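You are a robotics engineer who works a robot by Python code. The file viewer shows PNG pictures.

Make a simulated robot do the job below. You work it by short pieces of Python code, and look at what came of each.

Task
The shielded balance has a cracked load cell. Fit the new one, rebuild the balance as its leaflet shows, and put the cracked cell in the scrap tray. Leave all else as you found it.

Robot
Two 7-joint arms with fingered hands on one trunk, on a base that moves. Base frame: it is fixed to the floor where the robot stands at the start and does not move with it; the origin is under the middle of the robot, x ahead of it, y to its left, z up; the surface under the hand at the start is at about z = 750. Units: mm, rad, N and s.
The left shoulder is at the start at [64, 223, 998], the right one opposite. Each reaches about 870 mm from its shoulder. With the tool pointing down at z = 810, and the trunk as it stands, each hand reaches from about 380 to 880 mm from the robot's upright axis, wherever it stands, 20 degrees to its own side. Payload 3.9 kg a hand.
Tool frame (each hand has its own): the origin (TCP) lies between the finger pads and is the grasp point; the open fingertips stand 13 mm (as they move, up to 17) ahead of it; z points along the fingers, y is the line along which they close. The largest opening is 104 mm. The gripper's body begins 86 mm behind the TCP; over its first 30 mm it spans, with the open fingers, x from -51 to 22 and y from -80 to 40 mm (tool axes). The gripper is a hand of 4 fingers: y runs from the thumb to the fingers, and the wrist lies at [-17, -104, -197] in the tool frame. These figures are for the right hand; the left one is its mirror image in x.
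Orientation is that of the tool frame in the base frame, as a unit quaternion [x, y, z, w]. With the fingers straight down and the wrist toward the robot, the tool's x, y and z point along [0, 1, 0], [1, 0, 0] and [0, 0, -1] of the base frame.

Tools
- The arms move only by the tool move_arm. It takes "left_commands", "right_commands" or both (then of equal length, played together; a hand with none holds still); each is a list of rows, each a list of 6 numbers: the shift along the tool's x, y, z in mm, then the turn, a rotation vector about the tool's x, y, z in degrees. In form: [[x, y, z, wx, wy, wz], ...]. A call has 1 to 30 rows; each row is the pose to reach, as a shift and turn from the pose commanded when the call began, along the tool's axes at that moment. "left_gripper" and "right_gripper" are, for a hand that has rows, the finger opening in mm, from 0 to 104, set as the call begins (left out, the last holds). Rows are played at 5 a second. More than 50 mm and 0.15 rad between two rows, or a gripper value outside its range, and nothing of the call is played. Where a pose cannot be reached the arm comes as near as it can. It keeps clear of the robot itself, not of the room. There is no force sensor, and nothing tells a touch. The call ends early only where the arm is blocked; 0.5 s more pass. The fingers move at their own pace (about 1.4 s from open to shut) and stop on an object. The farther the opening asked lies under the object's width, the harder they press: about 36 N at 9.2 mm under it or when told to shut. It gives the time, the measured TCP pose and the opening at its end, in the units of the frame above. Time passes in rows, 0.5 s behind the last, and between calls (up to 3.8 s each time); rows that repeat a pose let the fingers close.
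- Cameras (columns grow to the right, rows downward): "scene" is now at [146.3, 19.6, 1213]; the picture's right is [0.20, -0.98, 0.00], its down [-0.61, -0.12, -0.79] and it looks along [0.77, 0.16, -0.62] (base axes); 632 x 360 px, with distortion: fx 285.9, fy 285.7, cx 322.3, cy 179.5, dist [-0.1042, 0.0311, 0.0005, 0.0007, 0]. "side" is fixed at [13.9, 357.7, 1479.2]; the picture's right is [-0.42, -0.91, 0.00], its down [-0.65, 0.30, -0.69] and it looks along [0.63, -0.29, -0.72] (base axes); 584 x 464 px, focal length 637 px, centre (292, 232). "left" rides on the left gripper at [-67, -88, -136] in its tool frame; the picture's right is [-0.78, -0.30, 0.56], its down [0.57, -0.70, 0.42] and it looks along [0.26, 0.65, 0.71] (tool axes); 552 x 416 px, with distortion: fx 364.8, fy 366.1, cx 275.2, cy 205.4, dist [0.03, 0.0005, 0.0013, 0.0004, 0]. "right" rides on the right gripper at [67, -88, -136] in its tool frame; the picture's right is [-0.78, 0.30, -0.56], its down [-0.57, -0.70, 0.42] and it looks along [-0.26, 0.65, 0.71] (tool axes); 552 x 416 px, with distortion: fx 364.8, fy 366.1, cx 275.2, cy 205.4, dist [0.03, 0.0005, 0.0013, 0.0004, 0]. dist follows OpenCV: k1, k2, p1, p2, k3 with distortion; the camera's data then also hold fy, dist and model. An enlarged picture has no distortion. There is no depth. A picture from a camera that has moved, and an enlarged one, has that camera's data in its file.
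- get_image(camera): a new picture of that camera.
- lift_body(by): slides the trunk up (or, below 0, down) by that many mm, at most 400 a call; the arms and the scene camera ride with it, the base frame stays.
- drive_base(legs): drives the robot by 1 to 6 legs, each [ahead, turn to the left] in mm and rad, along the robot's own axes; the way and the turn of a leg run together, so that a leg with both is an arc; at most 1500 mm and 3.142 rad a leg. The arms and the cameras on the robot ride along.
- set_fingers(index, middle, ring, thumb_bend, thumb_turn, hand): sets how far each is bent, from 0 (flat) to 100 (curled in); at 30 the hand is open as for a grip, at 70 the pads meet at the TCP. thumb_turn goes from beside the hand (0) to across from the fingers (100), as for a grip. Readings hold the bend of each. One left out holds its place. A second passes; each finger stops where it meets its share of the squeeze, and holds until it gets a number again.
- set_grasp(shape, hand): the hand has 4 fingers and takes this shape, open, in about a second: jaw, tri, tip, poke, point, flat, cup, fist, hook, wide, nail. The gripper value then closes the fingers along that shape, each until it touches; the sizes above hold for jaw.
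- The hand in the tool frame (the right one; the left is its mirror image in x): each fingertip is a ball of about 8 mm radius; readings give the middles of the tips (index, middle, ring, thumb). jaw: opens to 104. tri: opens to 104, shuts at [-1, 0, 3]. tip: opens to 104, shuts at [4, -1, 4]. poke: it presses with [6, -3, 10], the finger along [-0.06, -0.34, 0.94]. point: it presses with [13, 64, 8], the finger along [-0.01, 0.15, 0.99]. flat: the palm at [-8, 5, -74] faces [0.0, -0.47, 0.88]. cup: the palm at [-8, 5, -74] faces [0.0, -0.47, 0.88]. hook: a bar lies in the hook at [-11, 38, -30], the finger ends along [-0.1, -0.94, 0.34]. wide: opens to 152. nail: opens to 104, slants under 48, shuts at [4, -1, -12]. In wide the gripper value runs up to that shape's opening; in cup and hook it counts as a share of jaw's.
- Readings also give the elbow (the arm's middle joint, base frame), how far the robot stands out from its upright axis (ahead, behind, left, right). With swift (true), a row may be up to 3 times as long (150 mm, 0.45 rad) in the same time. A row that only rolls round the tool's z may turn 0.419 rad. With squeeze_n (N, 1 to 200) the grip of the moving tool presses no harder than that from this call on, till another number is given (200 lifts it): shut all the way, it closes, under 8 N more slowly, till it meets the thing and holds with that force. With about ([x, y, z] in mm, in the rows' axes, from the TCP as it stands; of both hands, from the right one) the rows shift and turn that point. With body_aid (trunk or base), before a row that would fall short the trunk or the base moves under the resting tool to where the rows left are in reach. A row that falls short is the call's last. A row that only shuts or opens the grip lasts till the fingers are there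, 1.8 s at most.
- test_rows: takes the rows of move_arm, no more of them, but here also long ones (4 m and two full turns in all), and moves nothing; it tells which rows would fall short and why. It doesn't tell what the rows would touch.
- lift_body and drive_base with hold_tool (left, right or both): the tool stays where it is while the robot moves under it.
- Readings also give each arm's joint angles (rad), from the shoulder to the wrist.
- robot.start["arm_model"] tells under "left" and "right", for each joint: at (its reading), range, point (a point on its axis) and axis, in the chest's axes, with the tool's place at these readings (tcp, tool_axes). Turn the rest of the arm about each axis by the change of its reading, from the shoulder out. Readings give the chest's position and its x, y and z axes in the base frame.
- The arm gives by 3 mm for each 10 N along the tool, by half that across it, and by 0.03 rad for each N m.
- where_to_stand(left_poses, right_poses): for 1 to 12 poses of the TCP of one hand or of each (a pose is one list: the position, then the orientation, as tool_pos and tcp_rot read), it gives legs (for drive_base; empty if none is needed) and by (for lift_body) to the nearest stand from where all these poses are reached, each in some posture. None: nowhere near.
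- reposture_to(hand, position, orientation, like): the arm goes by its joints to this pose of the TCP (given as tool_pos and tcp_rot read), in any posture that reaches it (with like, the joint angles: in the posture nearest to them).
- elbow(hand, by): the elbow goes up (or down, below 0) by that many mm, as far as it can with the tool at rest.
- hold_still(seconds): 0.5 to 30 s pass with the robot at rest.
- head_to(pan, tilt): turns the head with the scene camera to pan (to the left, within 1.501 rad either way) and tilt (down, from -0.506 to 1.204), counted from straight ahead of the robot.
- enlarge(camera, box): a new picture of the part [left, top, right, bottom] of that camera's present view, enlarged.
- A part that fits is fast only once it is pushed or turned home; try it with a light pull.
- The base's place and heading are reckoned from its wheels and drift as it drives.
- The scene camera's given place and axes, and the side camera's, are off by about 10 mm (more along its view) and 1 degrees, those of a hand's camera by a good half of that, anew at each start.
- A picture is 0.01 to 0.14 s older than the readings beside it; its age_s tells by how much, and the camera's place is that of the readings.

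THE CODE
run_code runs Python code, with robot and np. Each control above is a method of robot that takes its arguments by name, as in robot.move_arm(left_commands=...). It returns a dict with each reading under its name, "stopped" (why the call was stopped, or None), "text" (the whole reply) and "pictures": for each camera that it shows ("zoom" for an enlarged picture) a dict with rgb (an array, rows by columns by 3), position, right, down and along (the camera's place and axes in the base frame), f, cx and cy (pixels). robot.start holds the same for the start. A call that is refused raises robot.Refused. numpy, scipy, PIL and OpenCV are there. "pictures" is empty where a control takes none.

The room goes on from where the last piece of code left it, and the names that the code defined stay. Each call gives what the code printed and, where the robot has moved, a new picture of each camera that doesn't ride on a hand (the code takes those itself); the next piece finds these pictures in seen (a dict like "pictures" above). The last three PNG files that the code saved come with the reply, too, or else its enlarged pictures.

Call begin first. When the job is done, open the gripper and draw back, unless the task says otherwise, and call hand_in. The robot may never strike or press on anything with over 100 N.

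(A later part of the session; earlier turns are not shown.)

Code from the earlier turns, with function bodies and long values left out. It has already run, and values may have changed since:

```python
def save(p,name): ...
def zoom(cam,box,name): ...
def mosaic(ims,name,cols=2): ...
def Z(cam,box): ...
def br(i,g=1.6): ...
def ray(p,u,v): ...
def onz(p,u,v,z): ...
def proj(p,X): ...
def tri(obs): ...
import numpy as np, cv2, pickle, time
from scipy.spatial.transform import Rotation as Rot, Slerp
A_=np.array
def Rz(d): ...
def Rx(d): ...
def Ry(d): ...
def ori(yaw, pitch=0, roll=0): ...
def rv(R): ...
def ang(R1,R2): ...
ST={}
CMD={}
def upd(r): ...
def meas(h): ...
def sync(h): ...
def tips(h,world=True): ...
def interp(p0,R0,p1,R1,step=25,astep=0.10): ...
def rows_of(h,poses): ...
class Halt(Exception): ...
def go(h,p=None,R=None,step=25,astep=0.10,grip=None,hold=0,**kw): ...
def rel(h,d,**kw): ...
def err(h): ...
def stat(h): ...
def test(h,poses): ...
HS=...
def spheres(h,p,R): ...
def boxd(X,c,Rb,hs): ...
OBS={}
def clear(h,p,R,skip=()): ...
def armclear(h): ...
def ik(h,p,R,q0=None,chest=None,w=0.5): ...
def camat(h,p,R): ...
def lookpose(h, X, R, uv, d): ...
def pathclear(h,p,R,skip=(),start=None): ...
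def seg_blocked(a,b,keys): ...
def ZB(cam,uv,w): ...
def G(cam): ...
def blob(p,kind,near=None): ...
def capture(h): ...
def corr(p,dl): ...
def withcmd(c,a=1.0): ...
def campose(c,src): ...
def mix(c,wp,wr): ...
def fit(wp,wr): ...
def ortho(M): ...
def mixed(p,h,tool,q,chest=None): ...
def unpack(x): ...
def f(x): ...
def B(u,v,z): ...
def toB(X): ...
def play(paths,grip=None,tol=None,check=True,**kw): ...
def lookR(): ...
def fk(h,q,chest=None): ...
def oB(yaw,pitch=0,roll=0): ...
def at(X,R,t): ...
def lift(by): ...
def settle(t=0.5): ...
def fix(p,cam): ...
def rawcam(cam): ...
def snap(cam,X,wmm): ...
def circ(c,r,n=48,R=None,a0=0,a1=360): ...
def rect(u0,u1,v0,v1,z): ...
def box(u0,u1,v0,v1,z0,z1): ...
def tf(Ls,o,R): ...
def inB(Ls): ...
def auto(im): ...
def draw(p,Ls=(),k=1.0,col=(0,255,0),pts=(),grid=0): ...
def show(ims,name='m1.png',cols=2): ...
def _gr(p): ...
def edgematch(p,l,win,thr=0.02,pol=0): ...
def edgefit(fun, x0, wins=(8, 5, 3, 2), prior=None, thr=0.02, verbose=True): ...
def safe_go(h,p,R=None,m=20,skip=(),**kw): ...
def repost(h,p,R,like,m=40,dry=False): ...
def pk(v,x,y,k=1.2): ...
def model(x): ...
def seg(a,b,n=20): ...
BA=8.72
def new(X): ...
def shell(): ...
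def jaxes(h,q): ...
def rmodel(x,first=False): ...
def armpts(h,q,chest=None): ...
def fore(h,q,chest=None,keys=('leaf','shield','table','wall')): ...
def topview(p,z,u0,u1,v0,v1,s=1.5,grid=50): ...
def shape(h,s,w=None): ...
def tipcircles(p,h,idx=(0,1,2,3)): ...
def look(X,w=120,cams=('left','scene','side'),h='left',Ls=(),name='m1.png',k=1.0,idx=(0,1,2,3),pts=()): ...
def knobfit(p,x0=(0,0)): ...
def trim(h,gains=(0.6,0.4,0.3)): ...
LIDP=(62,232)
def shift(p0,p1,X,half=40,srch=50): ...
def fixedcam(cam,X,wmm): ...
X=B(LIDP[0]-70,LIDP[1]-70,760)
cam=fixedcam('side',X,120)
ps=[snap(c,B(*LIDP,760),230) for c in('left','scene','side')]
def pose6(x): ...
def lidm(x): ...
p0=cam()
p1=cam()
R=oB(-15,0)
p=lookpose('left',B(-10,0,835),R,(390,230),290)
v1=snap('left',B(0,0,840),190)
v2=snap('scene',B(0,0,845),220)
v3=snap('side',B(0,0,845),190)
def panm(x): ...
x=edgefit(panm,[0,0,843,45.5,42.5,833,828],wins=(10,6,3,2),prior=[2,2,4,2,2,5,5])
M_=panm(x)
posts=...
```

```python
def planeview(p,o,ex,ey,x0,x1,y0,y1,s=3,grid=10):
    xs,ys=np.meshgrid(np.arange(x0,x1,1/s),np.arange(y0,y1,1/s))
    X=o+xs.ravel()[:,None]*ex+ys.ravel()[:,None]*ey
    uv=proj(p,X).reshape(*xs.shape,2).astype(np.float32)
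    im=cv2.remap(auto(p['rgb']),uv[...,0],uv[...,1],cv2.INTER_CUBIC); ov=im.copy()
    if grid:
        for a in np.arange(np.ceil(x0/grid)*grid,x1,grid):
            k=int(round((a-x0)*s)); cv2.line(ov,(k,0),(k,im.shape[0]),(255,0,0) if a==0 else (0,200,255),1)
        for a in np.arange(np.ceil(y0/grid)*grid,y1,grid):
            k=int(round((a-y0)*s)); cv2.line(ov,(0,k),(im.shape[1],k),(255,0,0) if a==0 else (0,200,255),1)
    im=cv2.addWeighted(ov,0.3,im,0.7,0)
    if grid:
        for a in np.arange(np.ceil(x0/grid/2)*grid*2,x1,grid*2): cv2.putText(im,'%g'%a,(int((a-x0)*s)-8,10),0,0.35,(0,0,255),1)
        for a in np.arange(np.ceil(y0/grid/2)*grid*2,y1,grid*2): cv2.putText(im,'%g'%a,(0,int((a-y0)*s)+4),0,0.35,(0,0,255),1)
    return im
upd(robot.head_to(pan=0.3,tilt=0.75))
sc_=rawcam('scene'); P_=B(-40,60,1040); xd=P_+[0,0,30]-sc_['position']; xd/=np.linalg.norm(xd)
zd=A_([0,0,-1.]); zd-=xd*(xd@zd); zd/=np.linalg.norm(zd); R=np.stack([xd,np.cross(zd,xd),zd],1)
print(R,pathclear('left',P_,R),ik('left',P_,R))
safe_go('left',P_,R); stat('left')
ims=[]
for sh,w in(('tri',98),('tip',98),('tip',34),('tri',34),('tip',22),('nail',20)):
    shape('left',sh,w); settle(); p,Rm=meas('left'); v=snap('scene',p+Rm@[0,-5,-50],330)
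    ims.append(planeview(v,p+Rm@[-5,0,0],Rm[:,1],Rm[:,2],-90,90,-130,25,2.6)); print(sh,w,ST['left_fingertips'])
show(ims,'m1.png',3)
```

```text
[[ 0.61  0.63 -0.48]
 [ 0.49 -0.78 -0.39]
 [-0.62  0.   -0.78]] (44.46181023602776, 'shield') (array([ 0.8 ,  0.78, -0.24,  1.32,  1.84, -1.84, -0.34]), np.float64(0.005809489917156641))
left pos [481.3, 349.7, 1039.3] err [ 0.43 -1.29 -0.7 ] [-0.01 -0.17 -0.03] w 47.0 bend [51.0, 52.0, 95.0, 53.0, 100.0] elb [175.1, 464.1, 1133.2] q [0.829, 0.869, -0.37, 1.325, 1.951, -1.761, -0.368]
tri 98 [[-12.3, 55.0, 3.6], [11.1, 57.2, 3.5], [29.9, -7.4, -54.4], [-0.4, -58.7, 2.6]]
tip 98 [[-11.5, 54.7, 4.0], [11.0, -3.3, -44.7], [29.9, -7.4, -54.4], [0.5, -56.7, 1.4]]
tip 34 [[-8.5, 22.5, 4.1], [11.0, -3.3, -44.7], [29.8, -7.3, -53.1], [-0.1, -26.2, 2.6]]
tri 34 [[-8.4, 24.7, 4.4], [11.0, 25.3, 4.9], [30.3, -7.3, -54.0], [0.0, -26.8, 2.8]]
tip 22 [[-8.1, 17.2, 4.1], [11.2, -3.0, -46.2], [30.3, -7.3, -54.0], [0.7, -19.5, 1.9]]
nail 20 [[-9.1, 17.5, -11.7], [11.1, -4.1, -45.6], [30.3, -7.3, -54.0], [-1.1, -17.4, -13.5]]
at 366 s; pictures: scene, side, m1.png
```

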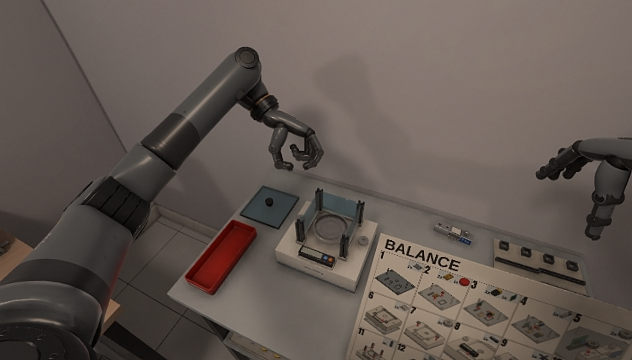

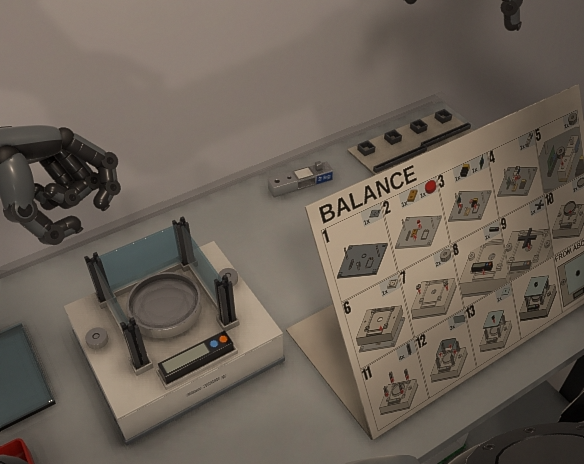

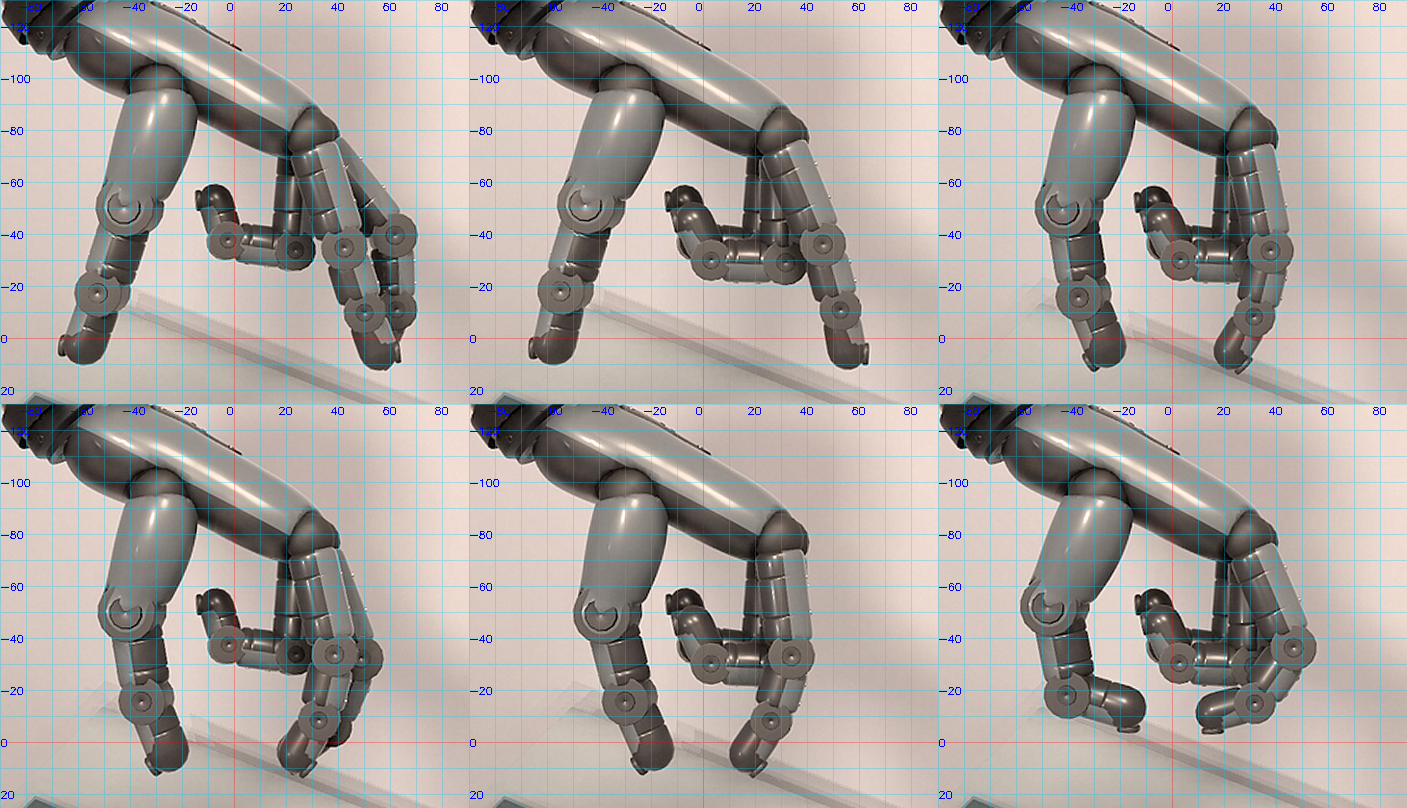

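```python
lib11=r'''
def handmodel(h,w,sh='tip'):
    W=[22,34,98]; I=lambda *a: A_([np.interp(w,W,[p[i] for p in a]) for i in range(3)])
    ch=[]
    tt=I((0,-19.5,2),(0,-26,2.6),(0,-57,1.5)); it=I((8,17,4),(8.5,22.5,4),(11.5,55,4))
    ch.append([(tt,8),(I((1,-30,-16),(1,-36,-16),(1,-54,-18)),11.5),(I((4,-40,-50),(4,-43,-50),(4,-44,-50)),13.5),(A_([8,-30,-92]),16)])
    ch.append([(it,7.5),(I((9,26,-9),(9.5,32,-9),(11.5,53,-11)),9.5),(I((10,34,-34),(10.5,38,-34),(12,46,-36)),11),(A_([12,31,-80]),11)])
    ch.append([(tt+I((0,-4,7),(0,-4,7),(0,-7,2)),3.5)]); ch.append([(it+I((0,4,6.5),(0,4,6.5),(0,6,1)),3.5)])
    if sh=='tip': ch.append([(A_([-11,-3,-45]),7.5),(A_([-11,3,-30]),9.5),(A_([-11,32,-28]),11),(A_([-11,33,-78]),11)])
    else:
        mt=I((-11.5,19,4),(-11,25,4.5),(-11,57,3.5)); ch.append([(mt,7.5),(I((-11,32,-6),(-11,38,-6),(-11,63,-11)),9.5),(I((-11,44,-30),(-11,49,-32),(-11,62,-40)),11),(A_([-11,33,-78]),11)])
    if sh=='jaw':
        rt=I((-31,19,1),(-31.5,25,1),(-34,57,0)); ch.append([(rt,7.5),(I((-32,26,-11),(-32,32,-11),(-34,53,-14)),9.5),(I((-33,34,-36),(-33,38,-36),(-34,46,-38)),11),(A_([-34,28,-80]),11)])
    else: ch.append([(A_([-30,-7,-54]),7.5),(A_([-31,-2,-38]),9.5),(A_([-33,24,-34]),11),(A_([-34,25,-80]),11)])
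    for x in(5,-12,-30): ch.append([(A_([x,20,-86]),14),(A_([x,-45,-118]),20)])
    S=[]
    for c in ch:
        if len(c)==1: S.append(np.r_[c[0][0],c[0][1]])
        for (a,ra),(b,rb) in zip(c[:-1],c[1:]):
            for t in np.linspace(0,1,5): S.append(np.r_[a+(b-a)*t,ra+(rb-ra)*t])
    S=np.r_[A_(S),HS[-5:]]
    if h=='left': S[:,0]*=-1
    return S
def bx(u0,u1,v0,v1,z0,z1): return (B((u0+u1)/2,(v0+v1)/2,(z0+z1)/2),Rz(BA),A_([abs(u1-u0),abs(v1-v0),abs(z1-z0)])/2)
def shieldboxes():
    F={}
    for a in(1,-1):
        for b in(1,-1):
            F['post%d%d'%(a,b)]=bx(a*50,a*66,b*50,b*66,816,896); F['sock%d%d'%(a,b)]=bx(a*47,a*69,b*47,b*69,816,826)
    F['paneL']=bx(-52,52,56,60,816,894); F['paneR']=bx(-52,52,-56,-60,816,894); F['paneB']=bx(56,60,-52,52,816,894)
    F['railL']=bx(-50,50,55,61,816,826); F['railR']=bx(-50,50,-55,-61,816,826); F['railB']=bx(55,61,-50,50,816,826)
    F['disp']=bx(-103,-77,-48,48,816,837); F['cover']=bx(-108,78,-108,108,752,816); F['leaf']=OBS['leaf']
    return F
def fine(h,p,R,w,sh='tip',skip=(),F=None,n=3):
    S=handmodel(h,w,sh); X=S[:,:3]@R.T+p; F=F or FINE
    d=sorted((round(float((boxd(X,*b)-S[:,3]).min()),1),k) for k,b in F.items() if k not in skip)
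    return d[:n]
'''
open('lib11.py','w').write(lib11); exec(lib11); FINE=shieldboxes()
shape('left','tip',100)
Rp=oB(-39); ppan,_=at(B(0,0.3,835),Rp,[-5.6,-1.0,2.8])
for dz in(0,20,40,60): print(dz,fine('left',ppan+[0,0,dz],Rp,98,n=4))
safe_go('left',ppan+[0,0,120],Rp); go('left',ppan+[0,0,75],step=15); trim('left'); stat('left'); print(toB(tips('left')))
upd(robot.head_to(pan=0.25,tilt=0.85)); settle()
ps=look(B(0,0,880),200,cams=('left','scene'),Ls=inB([circ((0,0.3,839.2),46)]+posts),k=1.2)
```

```text
0 [(0.6, 'paneB'), (3.8, 'post-11'), (4.6, 'sock1-1'), (5.2, 'post1-1')]
20 [(1.3, 'paneB'), (3.8, 'post-11'), (5.2, 'post1-1'), (7.3, 'paneL')]
40 [(3.8, 'post-11'), (5.2, 'post1-1'), (7.4, 'paneL'), (8.0, 'paneB')]
60 [(3.8, 'post-11'), (5.2, 'post1-1'), (8.0, 'paneB'), (8.2, 'paneL')]
left pos [532.4, 300.5, 911.7] err [-0.74 -1.88 -1.1 ] [ 0.06 -0.1   0.28] w 94.3 bend [32.0, 93.0, 95.0, 36.0, 98.0] elb [113.3, 470.8, 1081.3] q [0.55, 0.909, -0.649, 1.881, 1.047, -1.047, 0.021]
[[ 39.17 -41.86 907.03]
 [  6.94  13.47 957.32]
 [ 16.44  30.45 965.75]
 [-42.34  38.73 910.84]]
at 383 s; pictures: scene, side, m1.png
```

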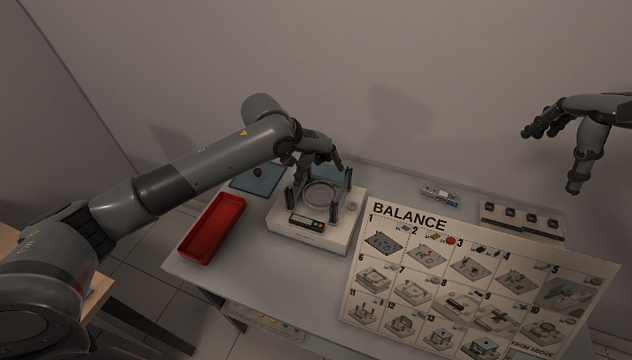

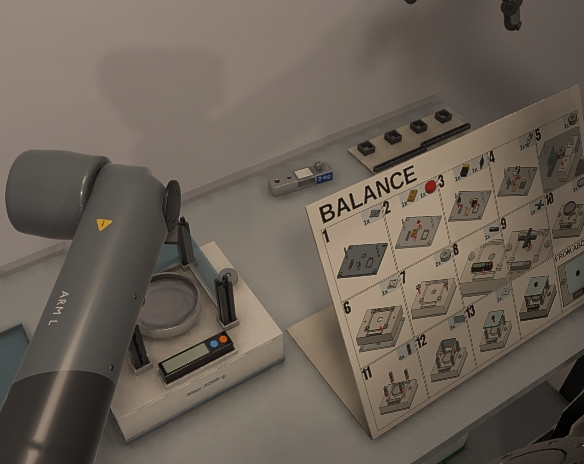

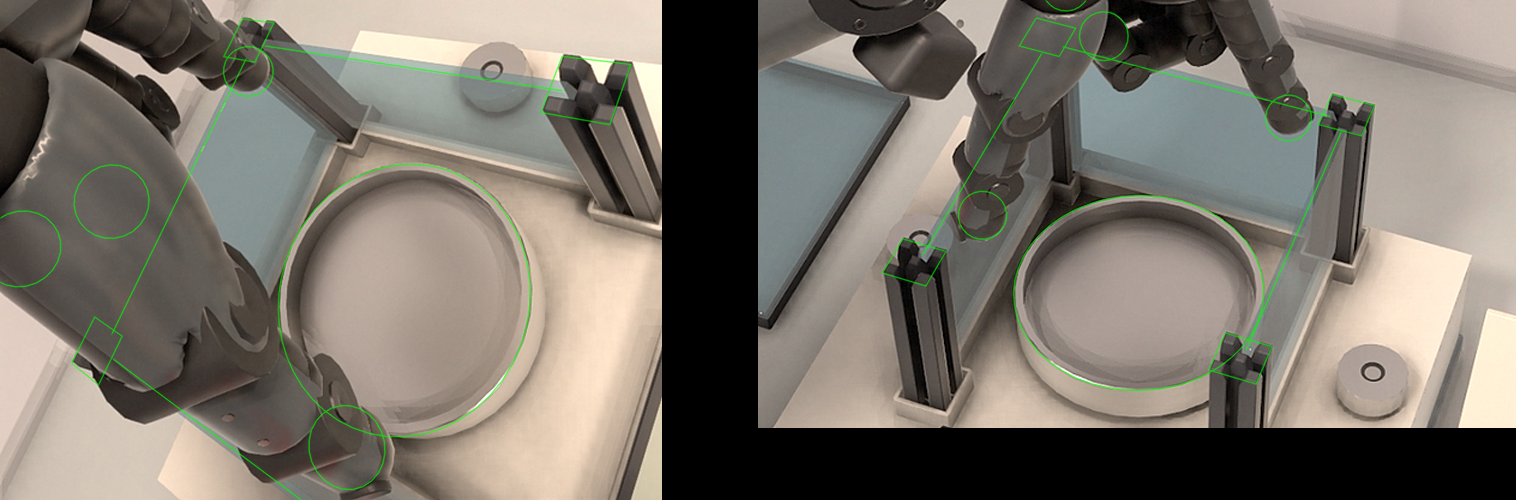

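```python
Rp=oB(-39,0,8); ppan,_=at(B(0,0.3,835),Rp,[-5.6,-1.0,2.8])
for dz in(0,20,40,60): print(dz,fine('left',ppan+[0,0,dz],Rp,98,n=4))
go('left',ppan+[0,0,75],Rp); trim('left',(0.5,0.3)); stat('left')
go('left',ppan+[0,0,18],step=8); trim('left',(0.4,)); stat('left'); print(toB(tips('left')))
ps=look(B(0,0,850),170,cams=('left','scene'),Ls=inB([circ((0,0.3,839.2),46)]+posts),k=1.2)
```

```text
0 [(3.8, 'post-11'), (4.1, 'sock1-1'), (4.7, 'paneB'), (5.3, 'post1-1')]
20 [(3.8, 'post-11'), (5.0, 'paneB'), (5.3, 'post1-1'), (6.6, 'paneR')]
40 [(3.8, 'post-11'), (5.3, 'post1-1'), (6.7, 'paneR'), (7.8, 'paneB')]
60 [(3.8, 'post-11'), (5.3, 'post1-1'), (7.8, 'paneB'), (8.2, 'paneL')]
left pos [533.4, 303.2, 913.9] err [0.48 1.21 0.35] [ 0.08 -0.28 -0.23] w 94.3 bend [32.0, 93.0, 95.0, 36.0, 98.0] elb [110.0, 471.7, 1078.6] q [0.536, 0.915, -0.695, 1.943, 0.862, -1.038, 0.075]
left pos [532.7, 302.7, 856.9] err [-0.22  0.71  0.35] [-0.1  -0.28  0.43] w 94.3 bend [32.0, 93.0, 95.0, 36.0, 98.0] elb [102.2, 457.9, 1057.5] q [0.482, 0.857, -0.75, 1.85, 0.773, -0.937, 0.056]
[[ 40.41 -39.05 850.85]
 [  3.39  10.71 903.58]
 [ 11.97  26.68 914.57]
 [-41.74  40.82 855.8 ]]
at 396 s; pictures: scene, side, m1.png
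```

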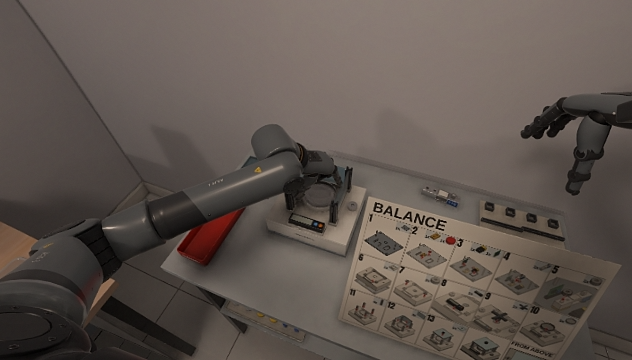

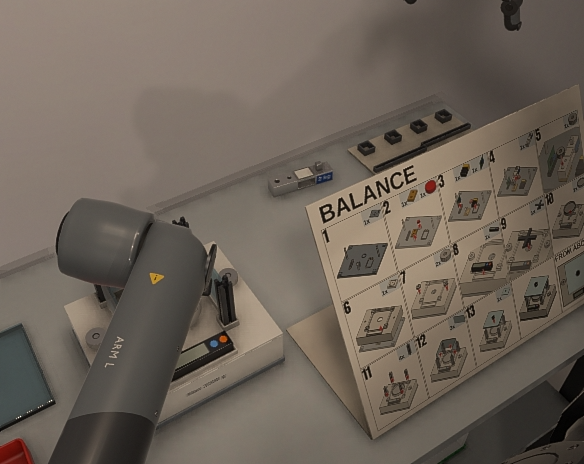

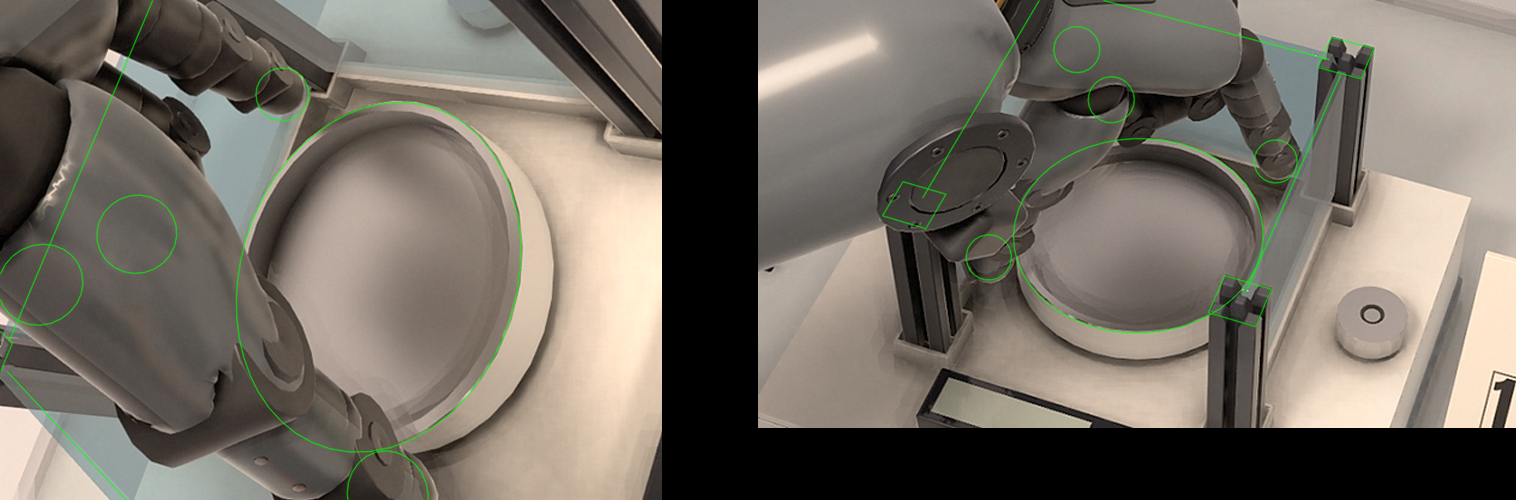

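```python
Rp=oB(-39,2.2,8); ppan,_=at(B(0,0.0,833.8),Rp,[-5.6,-1.0,2.8]); print(fine('left',ppan,Rp,98,n=4))
go('left',ppan+[0,0,12],Rp,step=4); go('left',ppan,step=4); settle(); stat('left'); print(toB(tips('left')))
go('left',grip=0,hold=5,squeeze_n=12); settle(); stat('left'); print(toB(tips('left')),ST['left_fingertips'])
pan_grip=meas('left')
rel('left',[0,0,7],step=2); settle(); stat('left')
ps=look(B(0,0,845),170,cams=('left','scene'),Ls=inB([circ((0,0.3,839.2+7),46)]+posts),k=1.2)
```

```text
[(2.9, 'sock-11'), (4.1, 'post-11'), (4.9, 'sock1-1'), (5.0, 'post1-1')]
left pos [533.0, 302.2, 836.5] err [ 0.16  0.43 -0.89] [-0.04  0.25  0.15] w 94.3 bend [32.0, 93.0, 95.0, 36.0, 98.0] elb [96.9, 455.9, 1047.6] q [0.447, 0.84, -0.757, 1.82, 0.744, -0.867, 0.044]
[[ 40.53 -39.88 832.16]
 [  2.66  11.18 883.02]
 [ 11.08  27.35 893.84]
 [-41.3   40.46 833.65]]
left pos [533.1, 302.3, 836.5] err [ 0.26  0.53 -0.89] [0.12 0.2  0.16] w 87.9 bend [36.0, 100.0, 100.0, 38.0, 99.0] elb [96.9, 455.9, 1047.6] q [0.447, 0.84, -0.757, 1.82, 0.744, -0.866, 0.044]
[[ 36.39 -36.02 831.52]
 [  2.22   8.95 895.31]
 [ 11.9   24.51 904.46]
 [-35.21  36.41 832.4 ]] [[-11.8, 49.9, 5.1], [10.8, -2.7, -58.0], [30.1, -4.6, -64.6], [0.2, -51.2, 2.4]]
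left pos [533.7, 302.3, 844.8] err [0.86 0.53 0.41] [0.01 0.14 0.31] w 88.2 bend [36.0, 100.0, 100.0, 38.0, 98.0] elb [96.3, 457.0, 1052.1] q [0.452, 0.846, -0.752, 1.834, 0.75, -0.881, 0.049]
at 408 s; pictures: scene, side, m1.png
```

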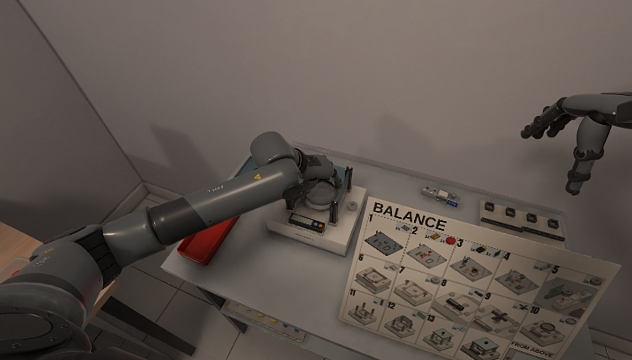

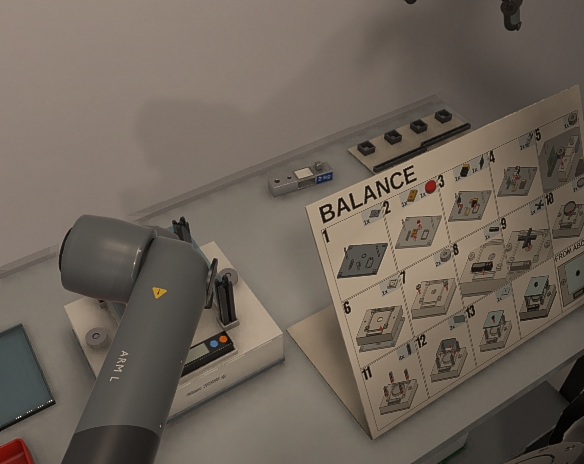

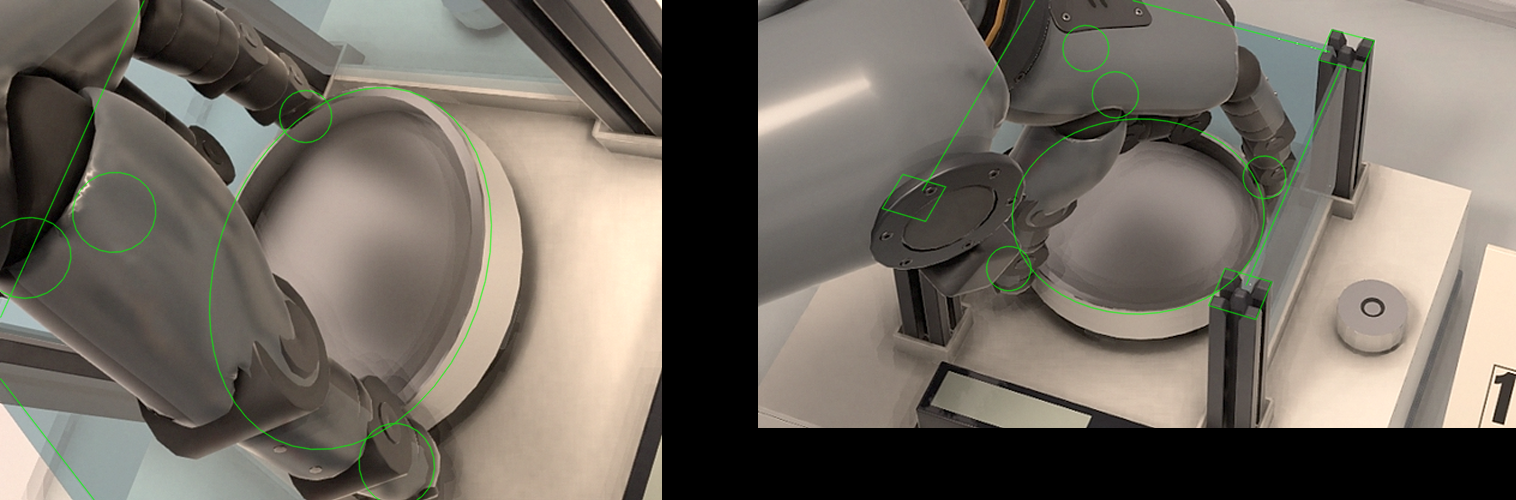

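```python
rel('left',[0,0,30],step=5); settle()
def panfit(cams,x0,h='left',w=170):
    ps=[snap(c,B(*x0[:3]),w) for c in cams]
    def m(x):
        o,R=pose6(np.r_[x,0]); return [(p,circ(o,43,60,R)) for p in ps]
    x=edgefit(m,x0,wins=(12,6,3,2),prior=[4,4,4,6,6]); print('pan',x); return x,ps,m(x)
stat('left')
rel('left',[0,0,65],step=8); settle(); stat('left')
ps=look(B(0,0,890),260,cams=('left','scene'),Ls=inB([circ((0,0.3,839.2+102),46)]+posts),k=1.2)
```

```text
left pos [533.2, 301.7, 873.6] err [ 0.36 -0.07 -0.79] [0.01 0.14 0.31] w 88.4 bend [36.0, 100.0, 100.0, 37.0, 98.0] elb [100.3, 461.5, 1062.1] q [0.476, 0.878, -0.721, 1.888, 0.789, -0.937, 0.063]
left pos [532.6, 302.1, 939.8] err [-0.24  0.33  0.41] [0.01 0.14 0.31] w 88.5 bend [36.0, 100.0, 100.0, 37.0, 99.0] elb [107.6, 474.8, 1082.9] q [0.538, 0.939, -0.648, 1.99, 0.887, -1.058, 0.093]
at 418 s; pictures: scene, side, m1.png
```

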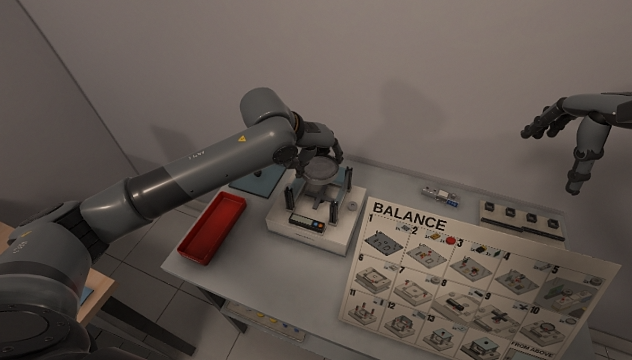

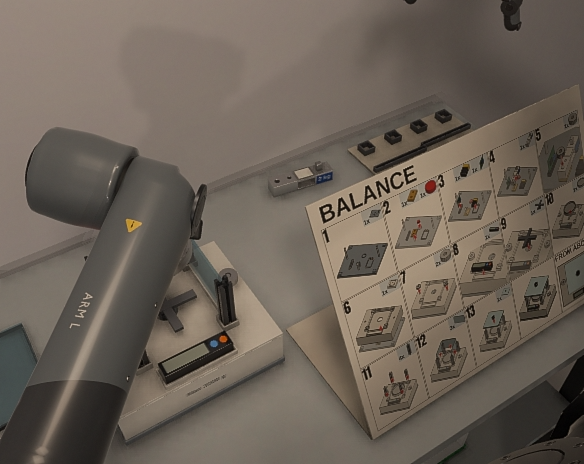

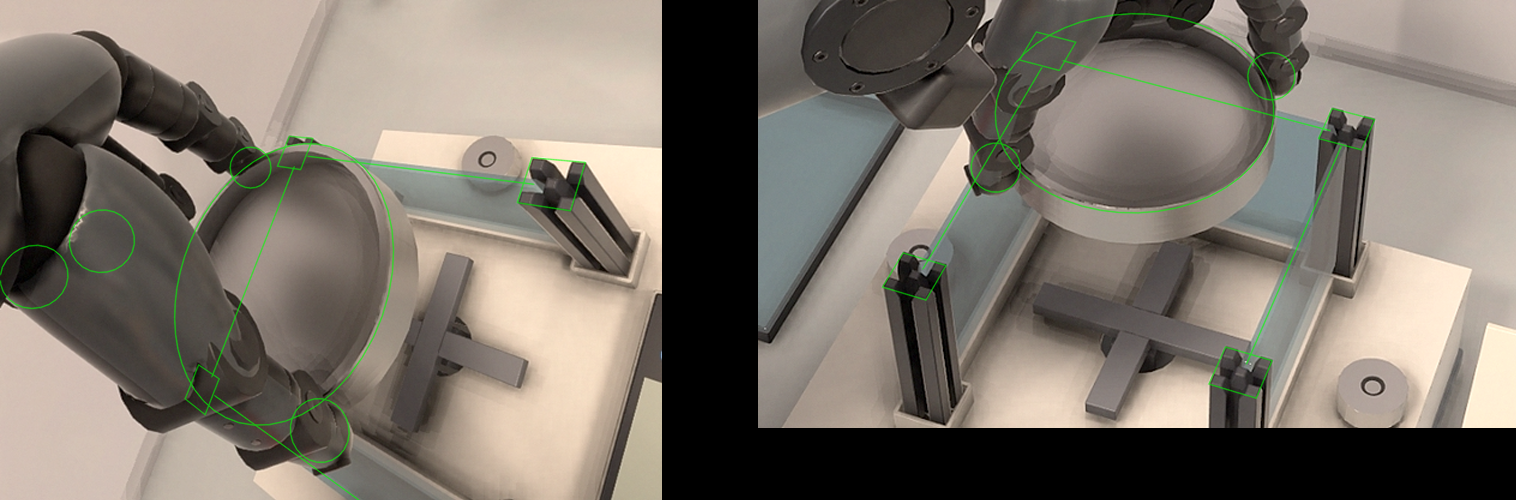

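```python
PANP=(-243,-62)
d=Rz(BA)@[PANP[0],PANP[1],0]
print(pathclear('left',ppan+d+[0,0,102],Rp),clear('left',ppan+d+[0,0,-70],Rp,skip=('table',)))
go('left',ppan+d+[0,0,102],step=12)
go('left',ppan+d+[0,0,-62],step=10); settle(); stat('left'); print(fore('left',ST['left_joint angles']))
x,ps,M_=panfit(('left','scene','side'),[PANP[0],PANP[1],839.2-62,0,0])
show([draw(p,[l for q,l in M_ if q is p],1.1) for p in ps])
```

```text
(28.749629359387995, 'leaf') (18.964572320844397, 'leaf')
left hand would fall short: row 17, 18, 19, 20, 21 (row 17: the arm would meet the robot's body; short by 10.0 mm and 0.0 rad; the last pose is in reach with the trunk moved by -50.0 mm; with body_aid the robot looks for a place from which the rows are in reach)
left fingertips at the last pose, as now bent (base frame): [[341.0, 169.0, 934.0], [300.0, 207.0, 998.0], [307.0, 224.0, 1006.0], [258.0, 229.0, 934.0]]
Traceback (most recent call last):
  File "code45", line 4, in <module>
    go('left',ppan+d+[0,0,102],step=12)
    ~~^^^^^^^^^^^^^^^^^^^^^^^^^^^^^^^^^
Halt: not in reach
at 420 s; pictures: scene, side
```

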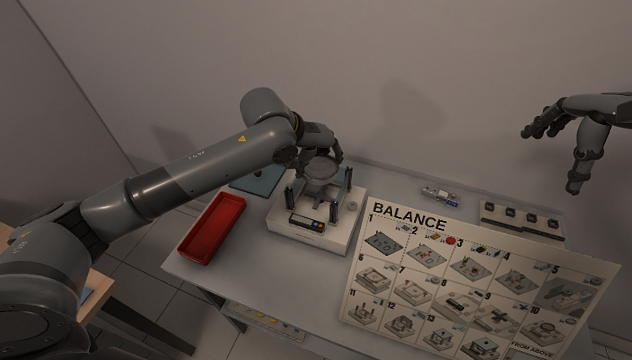

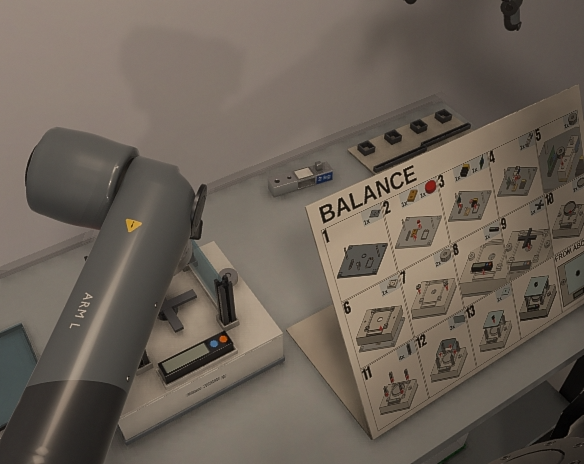

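```python
PANP=(-230,-55); Rp2=Rz(-35)@Rp; tpan=[-5.6,-1.0,2.8]
W=[at(B(-175,-30,833.8+102),Rp2,tpan),at(B(-185,-40,833.8-20),Rp2,tpan),at(B(*PANP,833.8-40),Rp2,tpan),at(B(*PANP,833.8-63),Rp2,tpan)]
t=test('left',W); print(t); print([clear('left',*w,skip=('table',)) for w in W])
if 'short' not in t:
    for w in W: go('left',*w,step=12,astep=0.05)
    settle(); stat('left'); print(fore('left',ST['left_joint angles']))
    x,ps,M_=panfit(('left','scene','side'),[PANP[0],PANP[1],839.2-63,0,0])
    show([draw(p,[l for q,l in M_ if q is p],1.1) for p in ps])
```

```text
every row is in reach
left fingertips at the last pose, as now bent (base frame): [[328.0, 159.0, 769.0], [317.0, 214.0, 833.0], [332.0, 224.0, 841.0], [295.0, 256.0, 769.0]]
[(38.08739367804006, 'leaf'), (12.22853434445334, 'bal'), (5.896601220725547, 'leaf'), (5.803504321890646, 'leaf')]
left pos [316.0, 212.4, 773.9] err [ 0.46  2.51 -0.49] [0.05 0.04 0.39] w 88.9 bend [36.0, 100.0, 100.0, 37.0, 98.0] elb [-33.4, 476.0, 1067.2] q [-0.005, 1.079, -0.822, 2.274, 0.859, -0.707, -0.534]
(132, 'leaf')
fit n 92 of 183 med px 0.8
pan [-231.68  -54.4   775.15   -2.81    0.6 ]
at 435 s; pictures: scene, side, m1.png
```

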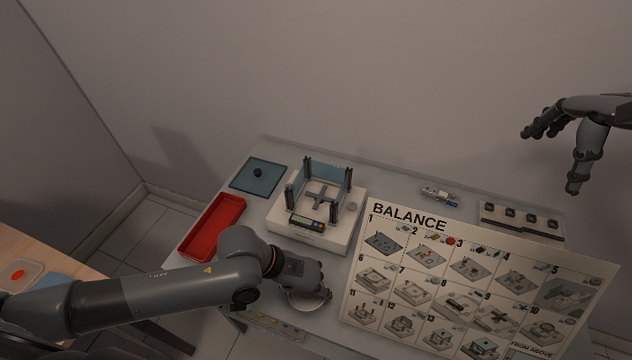

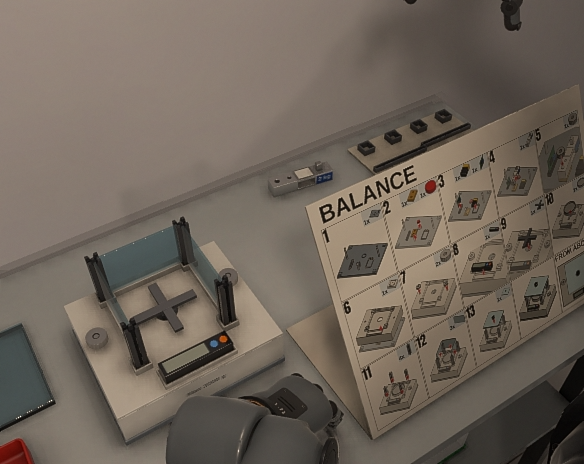

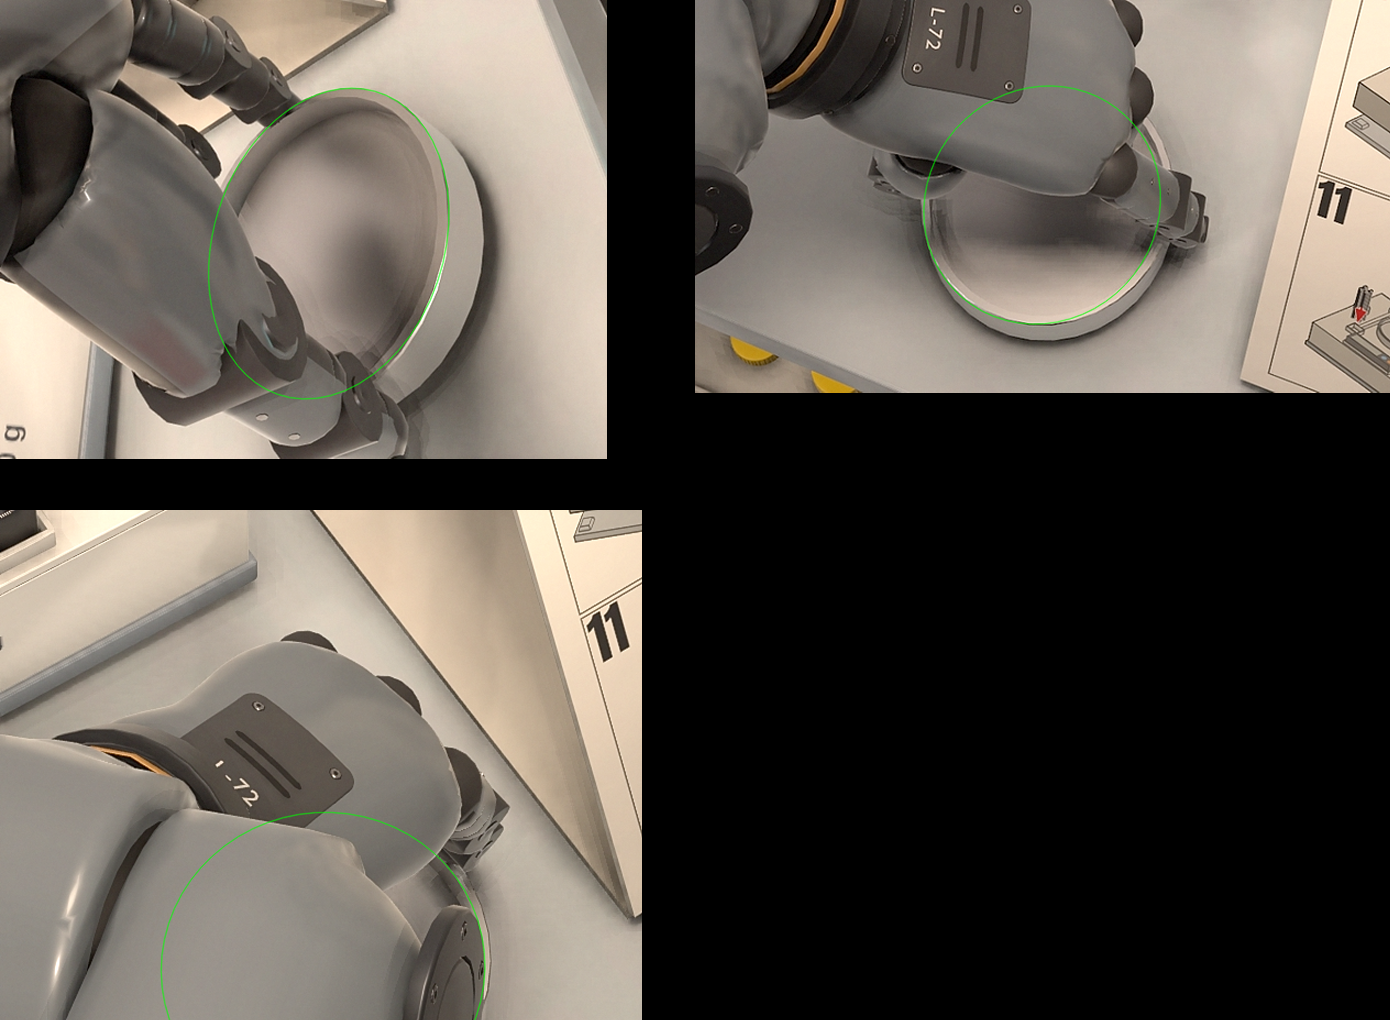

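```python
rel('left',[0,0,-7.5],step=2.5); settle(); stat('left')
cam=fixedcam('scene',B(PANP[0]-46,PANP[1],765),150); p0=cam()
go('left',grip=102,hold=4); pan_park=CMD['left']; rel('left',[0,0,30],step=8); settle(); p1=cam(); print('pan moved',shift(p0,p1,B(PANP[0]-46,PANP[1],765)))
OBS['pan']=(B(*PANP,760),Rz(BA),A_([46,46,9.]))
go('left',*at(B(-180,-20,930),Rp2,tpan))
R=oB(-35,-10); p=lookpose('left',B(0,0,825),R,(400,240),290); print(toB(p))
safe_go('left',p+[0,0,15],R); settle()
v1=snap('left',B(0,0,825),130); v2=snap('scene',B(0,0,825),130); v4=snap('scene',B(*PANP,760),150)
show([draw(v,[],1.25) for v in(v1,v2,v4)])
```

```text
left pos [315.1, 209.6, 767.6] err [-0.44 -0.29  0.71] [0.05 0.04 0.39] w 89.3 bend [36.0, 100.0, 100.0, 37.0, 99.0] elb [-32.6, 470.9, 1063.1] q [-0.003, 1.061, -0.836, 2.251, 0.846, -0.698, -0.541]
pan moved (array([ 0.42, -0.06]), 0.9818528294563293)
[ 12.46  55.43 952.78]
at 453 s; pictures: scene, side, m1.png
```

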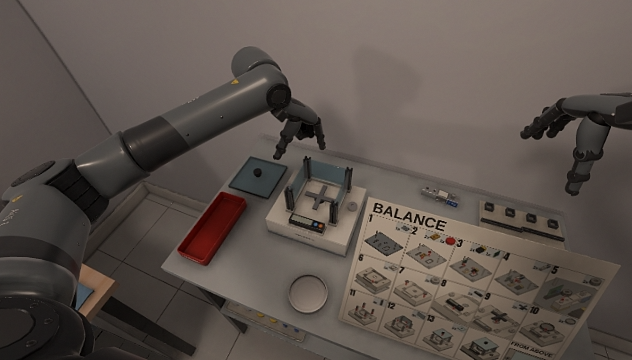

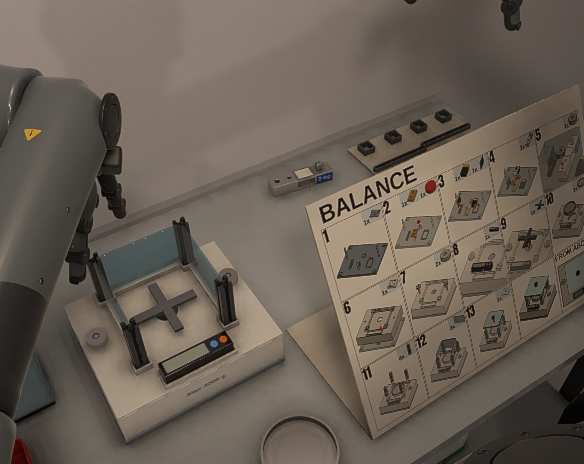

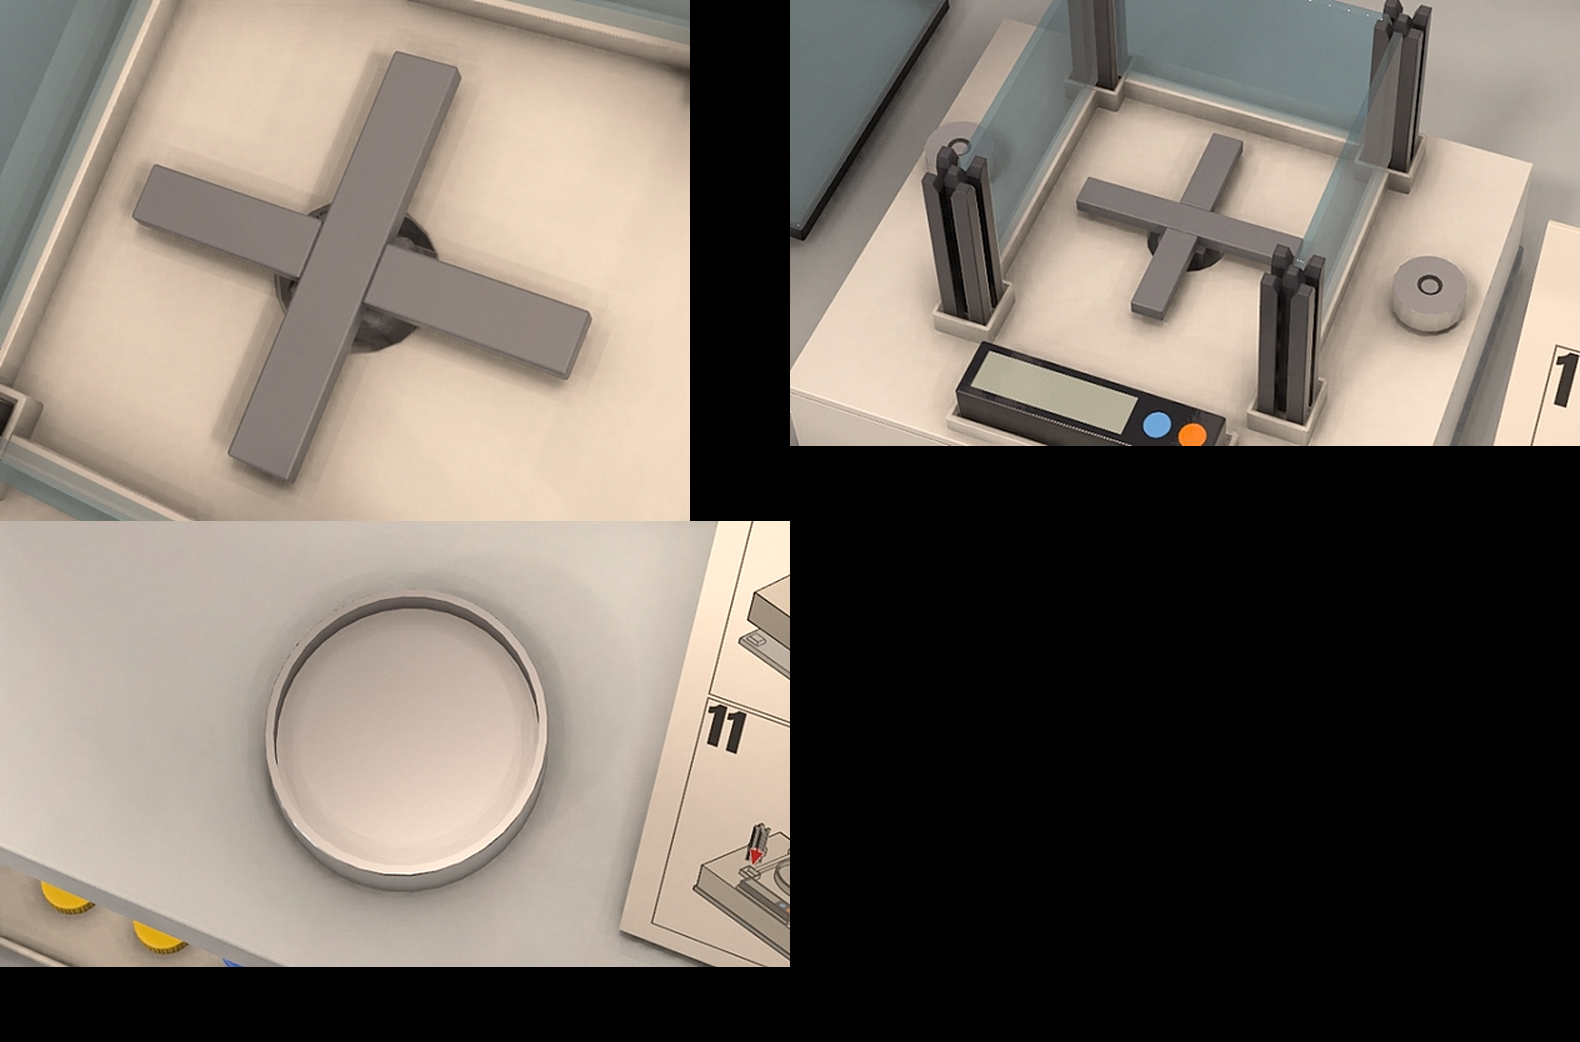

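```python
v3=snap('side',B(0,0,825),130)
def crossL(L,w,z=0):
    out=[]
    for k in range(4):
        R=Rz(90*k); out+=[seg((w+2,w,z),(L-1,w,z),10)@R.T,seg((w+2,-w,z),(L-1,-w,z),10)@R.T,seg((L,-w+1,z),(L,w-1,z),4)@R.T]
    return out
def silh(p,o,R,L,w,t):
    # outline edges only: top edge where the side face is hidden, else the bottom edge
    out=[]
    for k in range(4):
        Rk=R@Rz(90*k)
        for a,b,n,m in(((w+10,w),(L-1,w),(0,1),10),((w+10,-w),(L-1,-w),(0,-1),10),((L,-w+1),(L,w-1),(1,0),5)):
            mid=o+Rk@[(a[0]+b[0])/2,(a[1]+b[1])/2,0]; z=-t if (p['position']-mid)@(Rk@[n[0],n[1],0])>0 else 0
            out.append(seg((*a,z),(*b,z),m)@Rk.T+o)
    return out
def crm(x):
    o,R=pose6(np.r_[x[:3],0,0,x[3]]); return [(p,l) for p in(v1,v2,v3) for l in silh(p,o,R,*x[4:7])]+[(v1,l) for l in inB([circ((0,0,816),x[7],8,a0=a-18,a1=a+18) for a in(135,225,-45)])]
x=edgefit(crm,[0,0,827,0,41,6,4,15],wins=(12,6,3,2),prior=[2,2,4,3,3,2,2,3]); print(x); CR=x
M_=crm(x); show([draw(p,[l for q,l in M_ if q is p],1.1) for p in(v1,v2,v3)])
```

```text
fit n 361 of 363 med px 0.36
[  0.51   0.09 827.1    0.2   41.38   5.81   0.4   14.94]
at 455 s; pictures: m1.png
```

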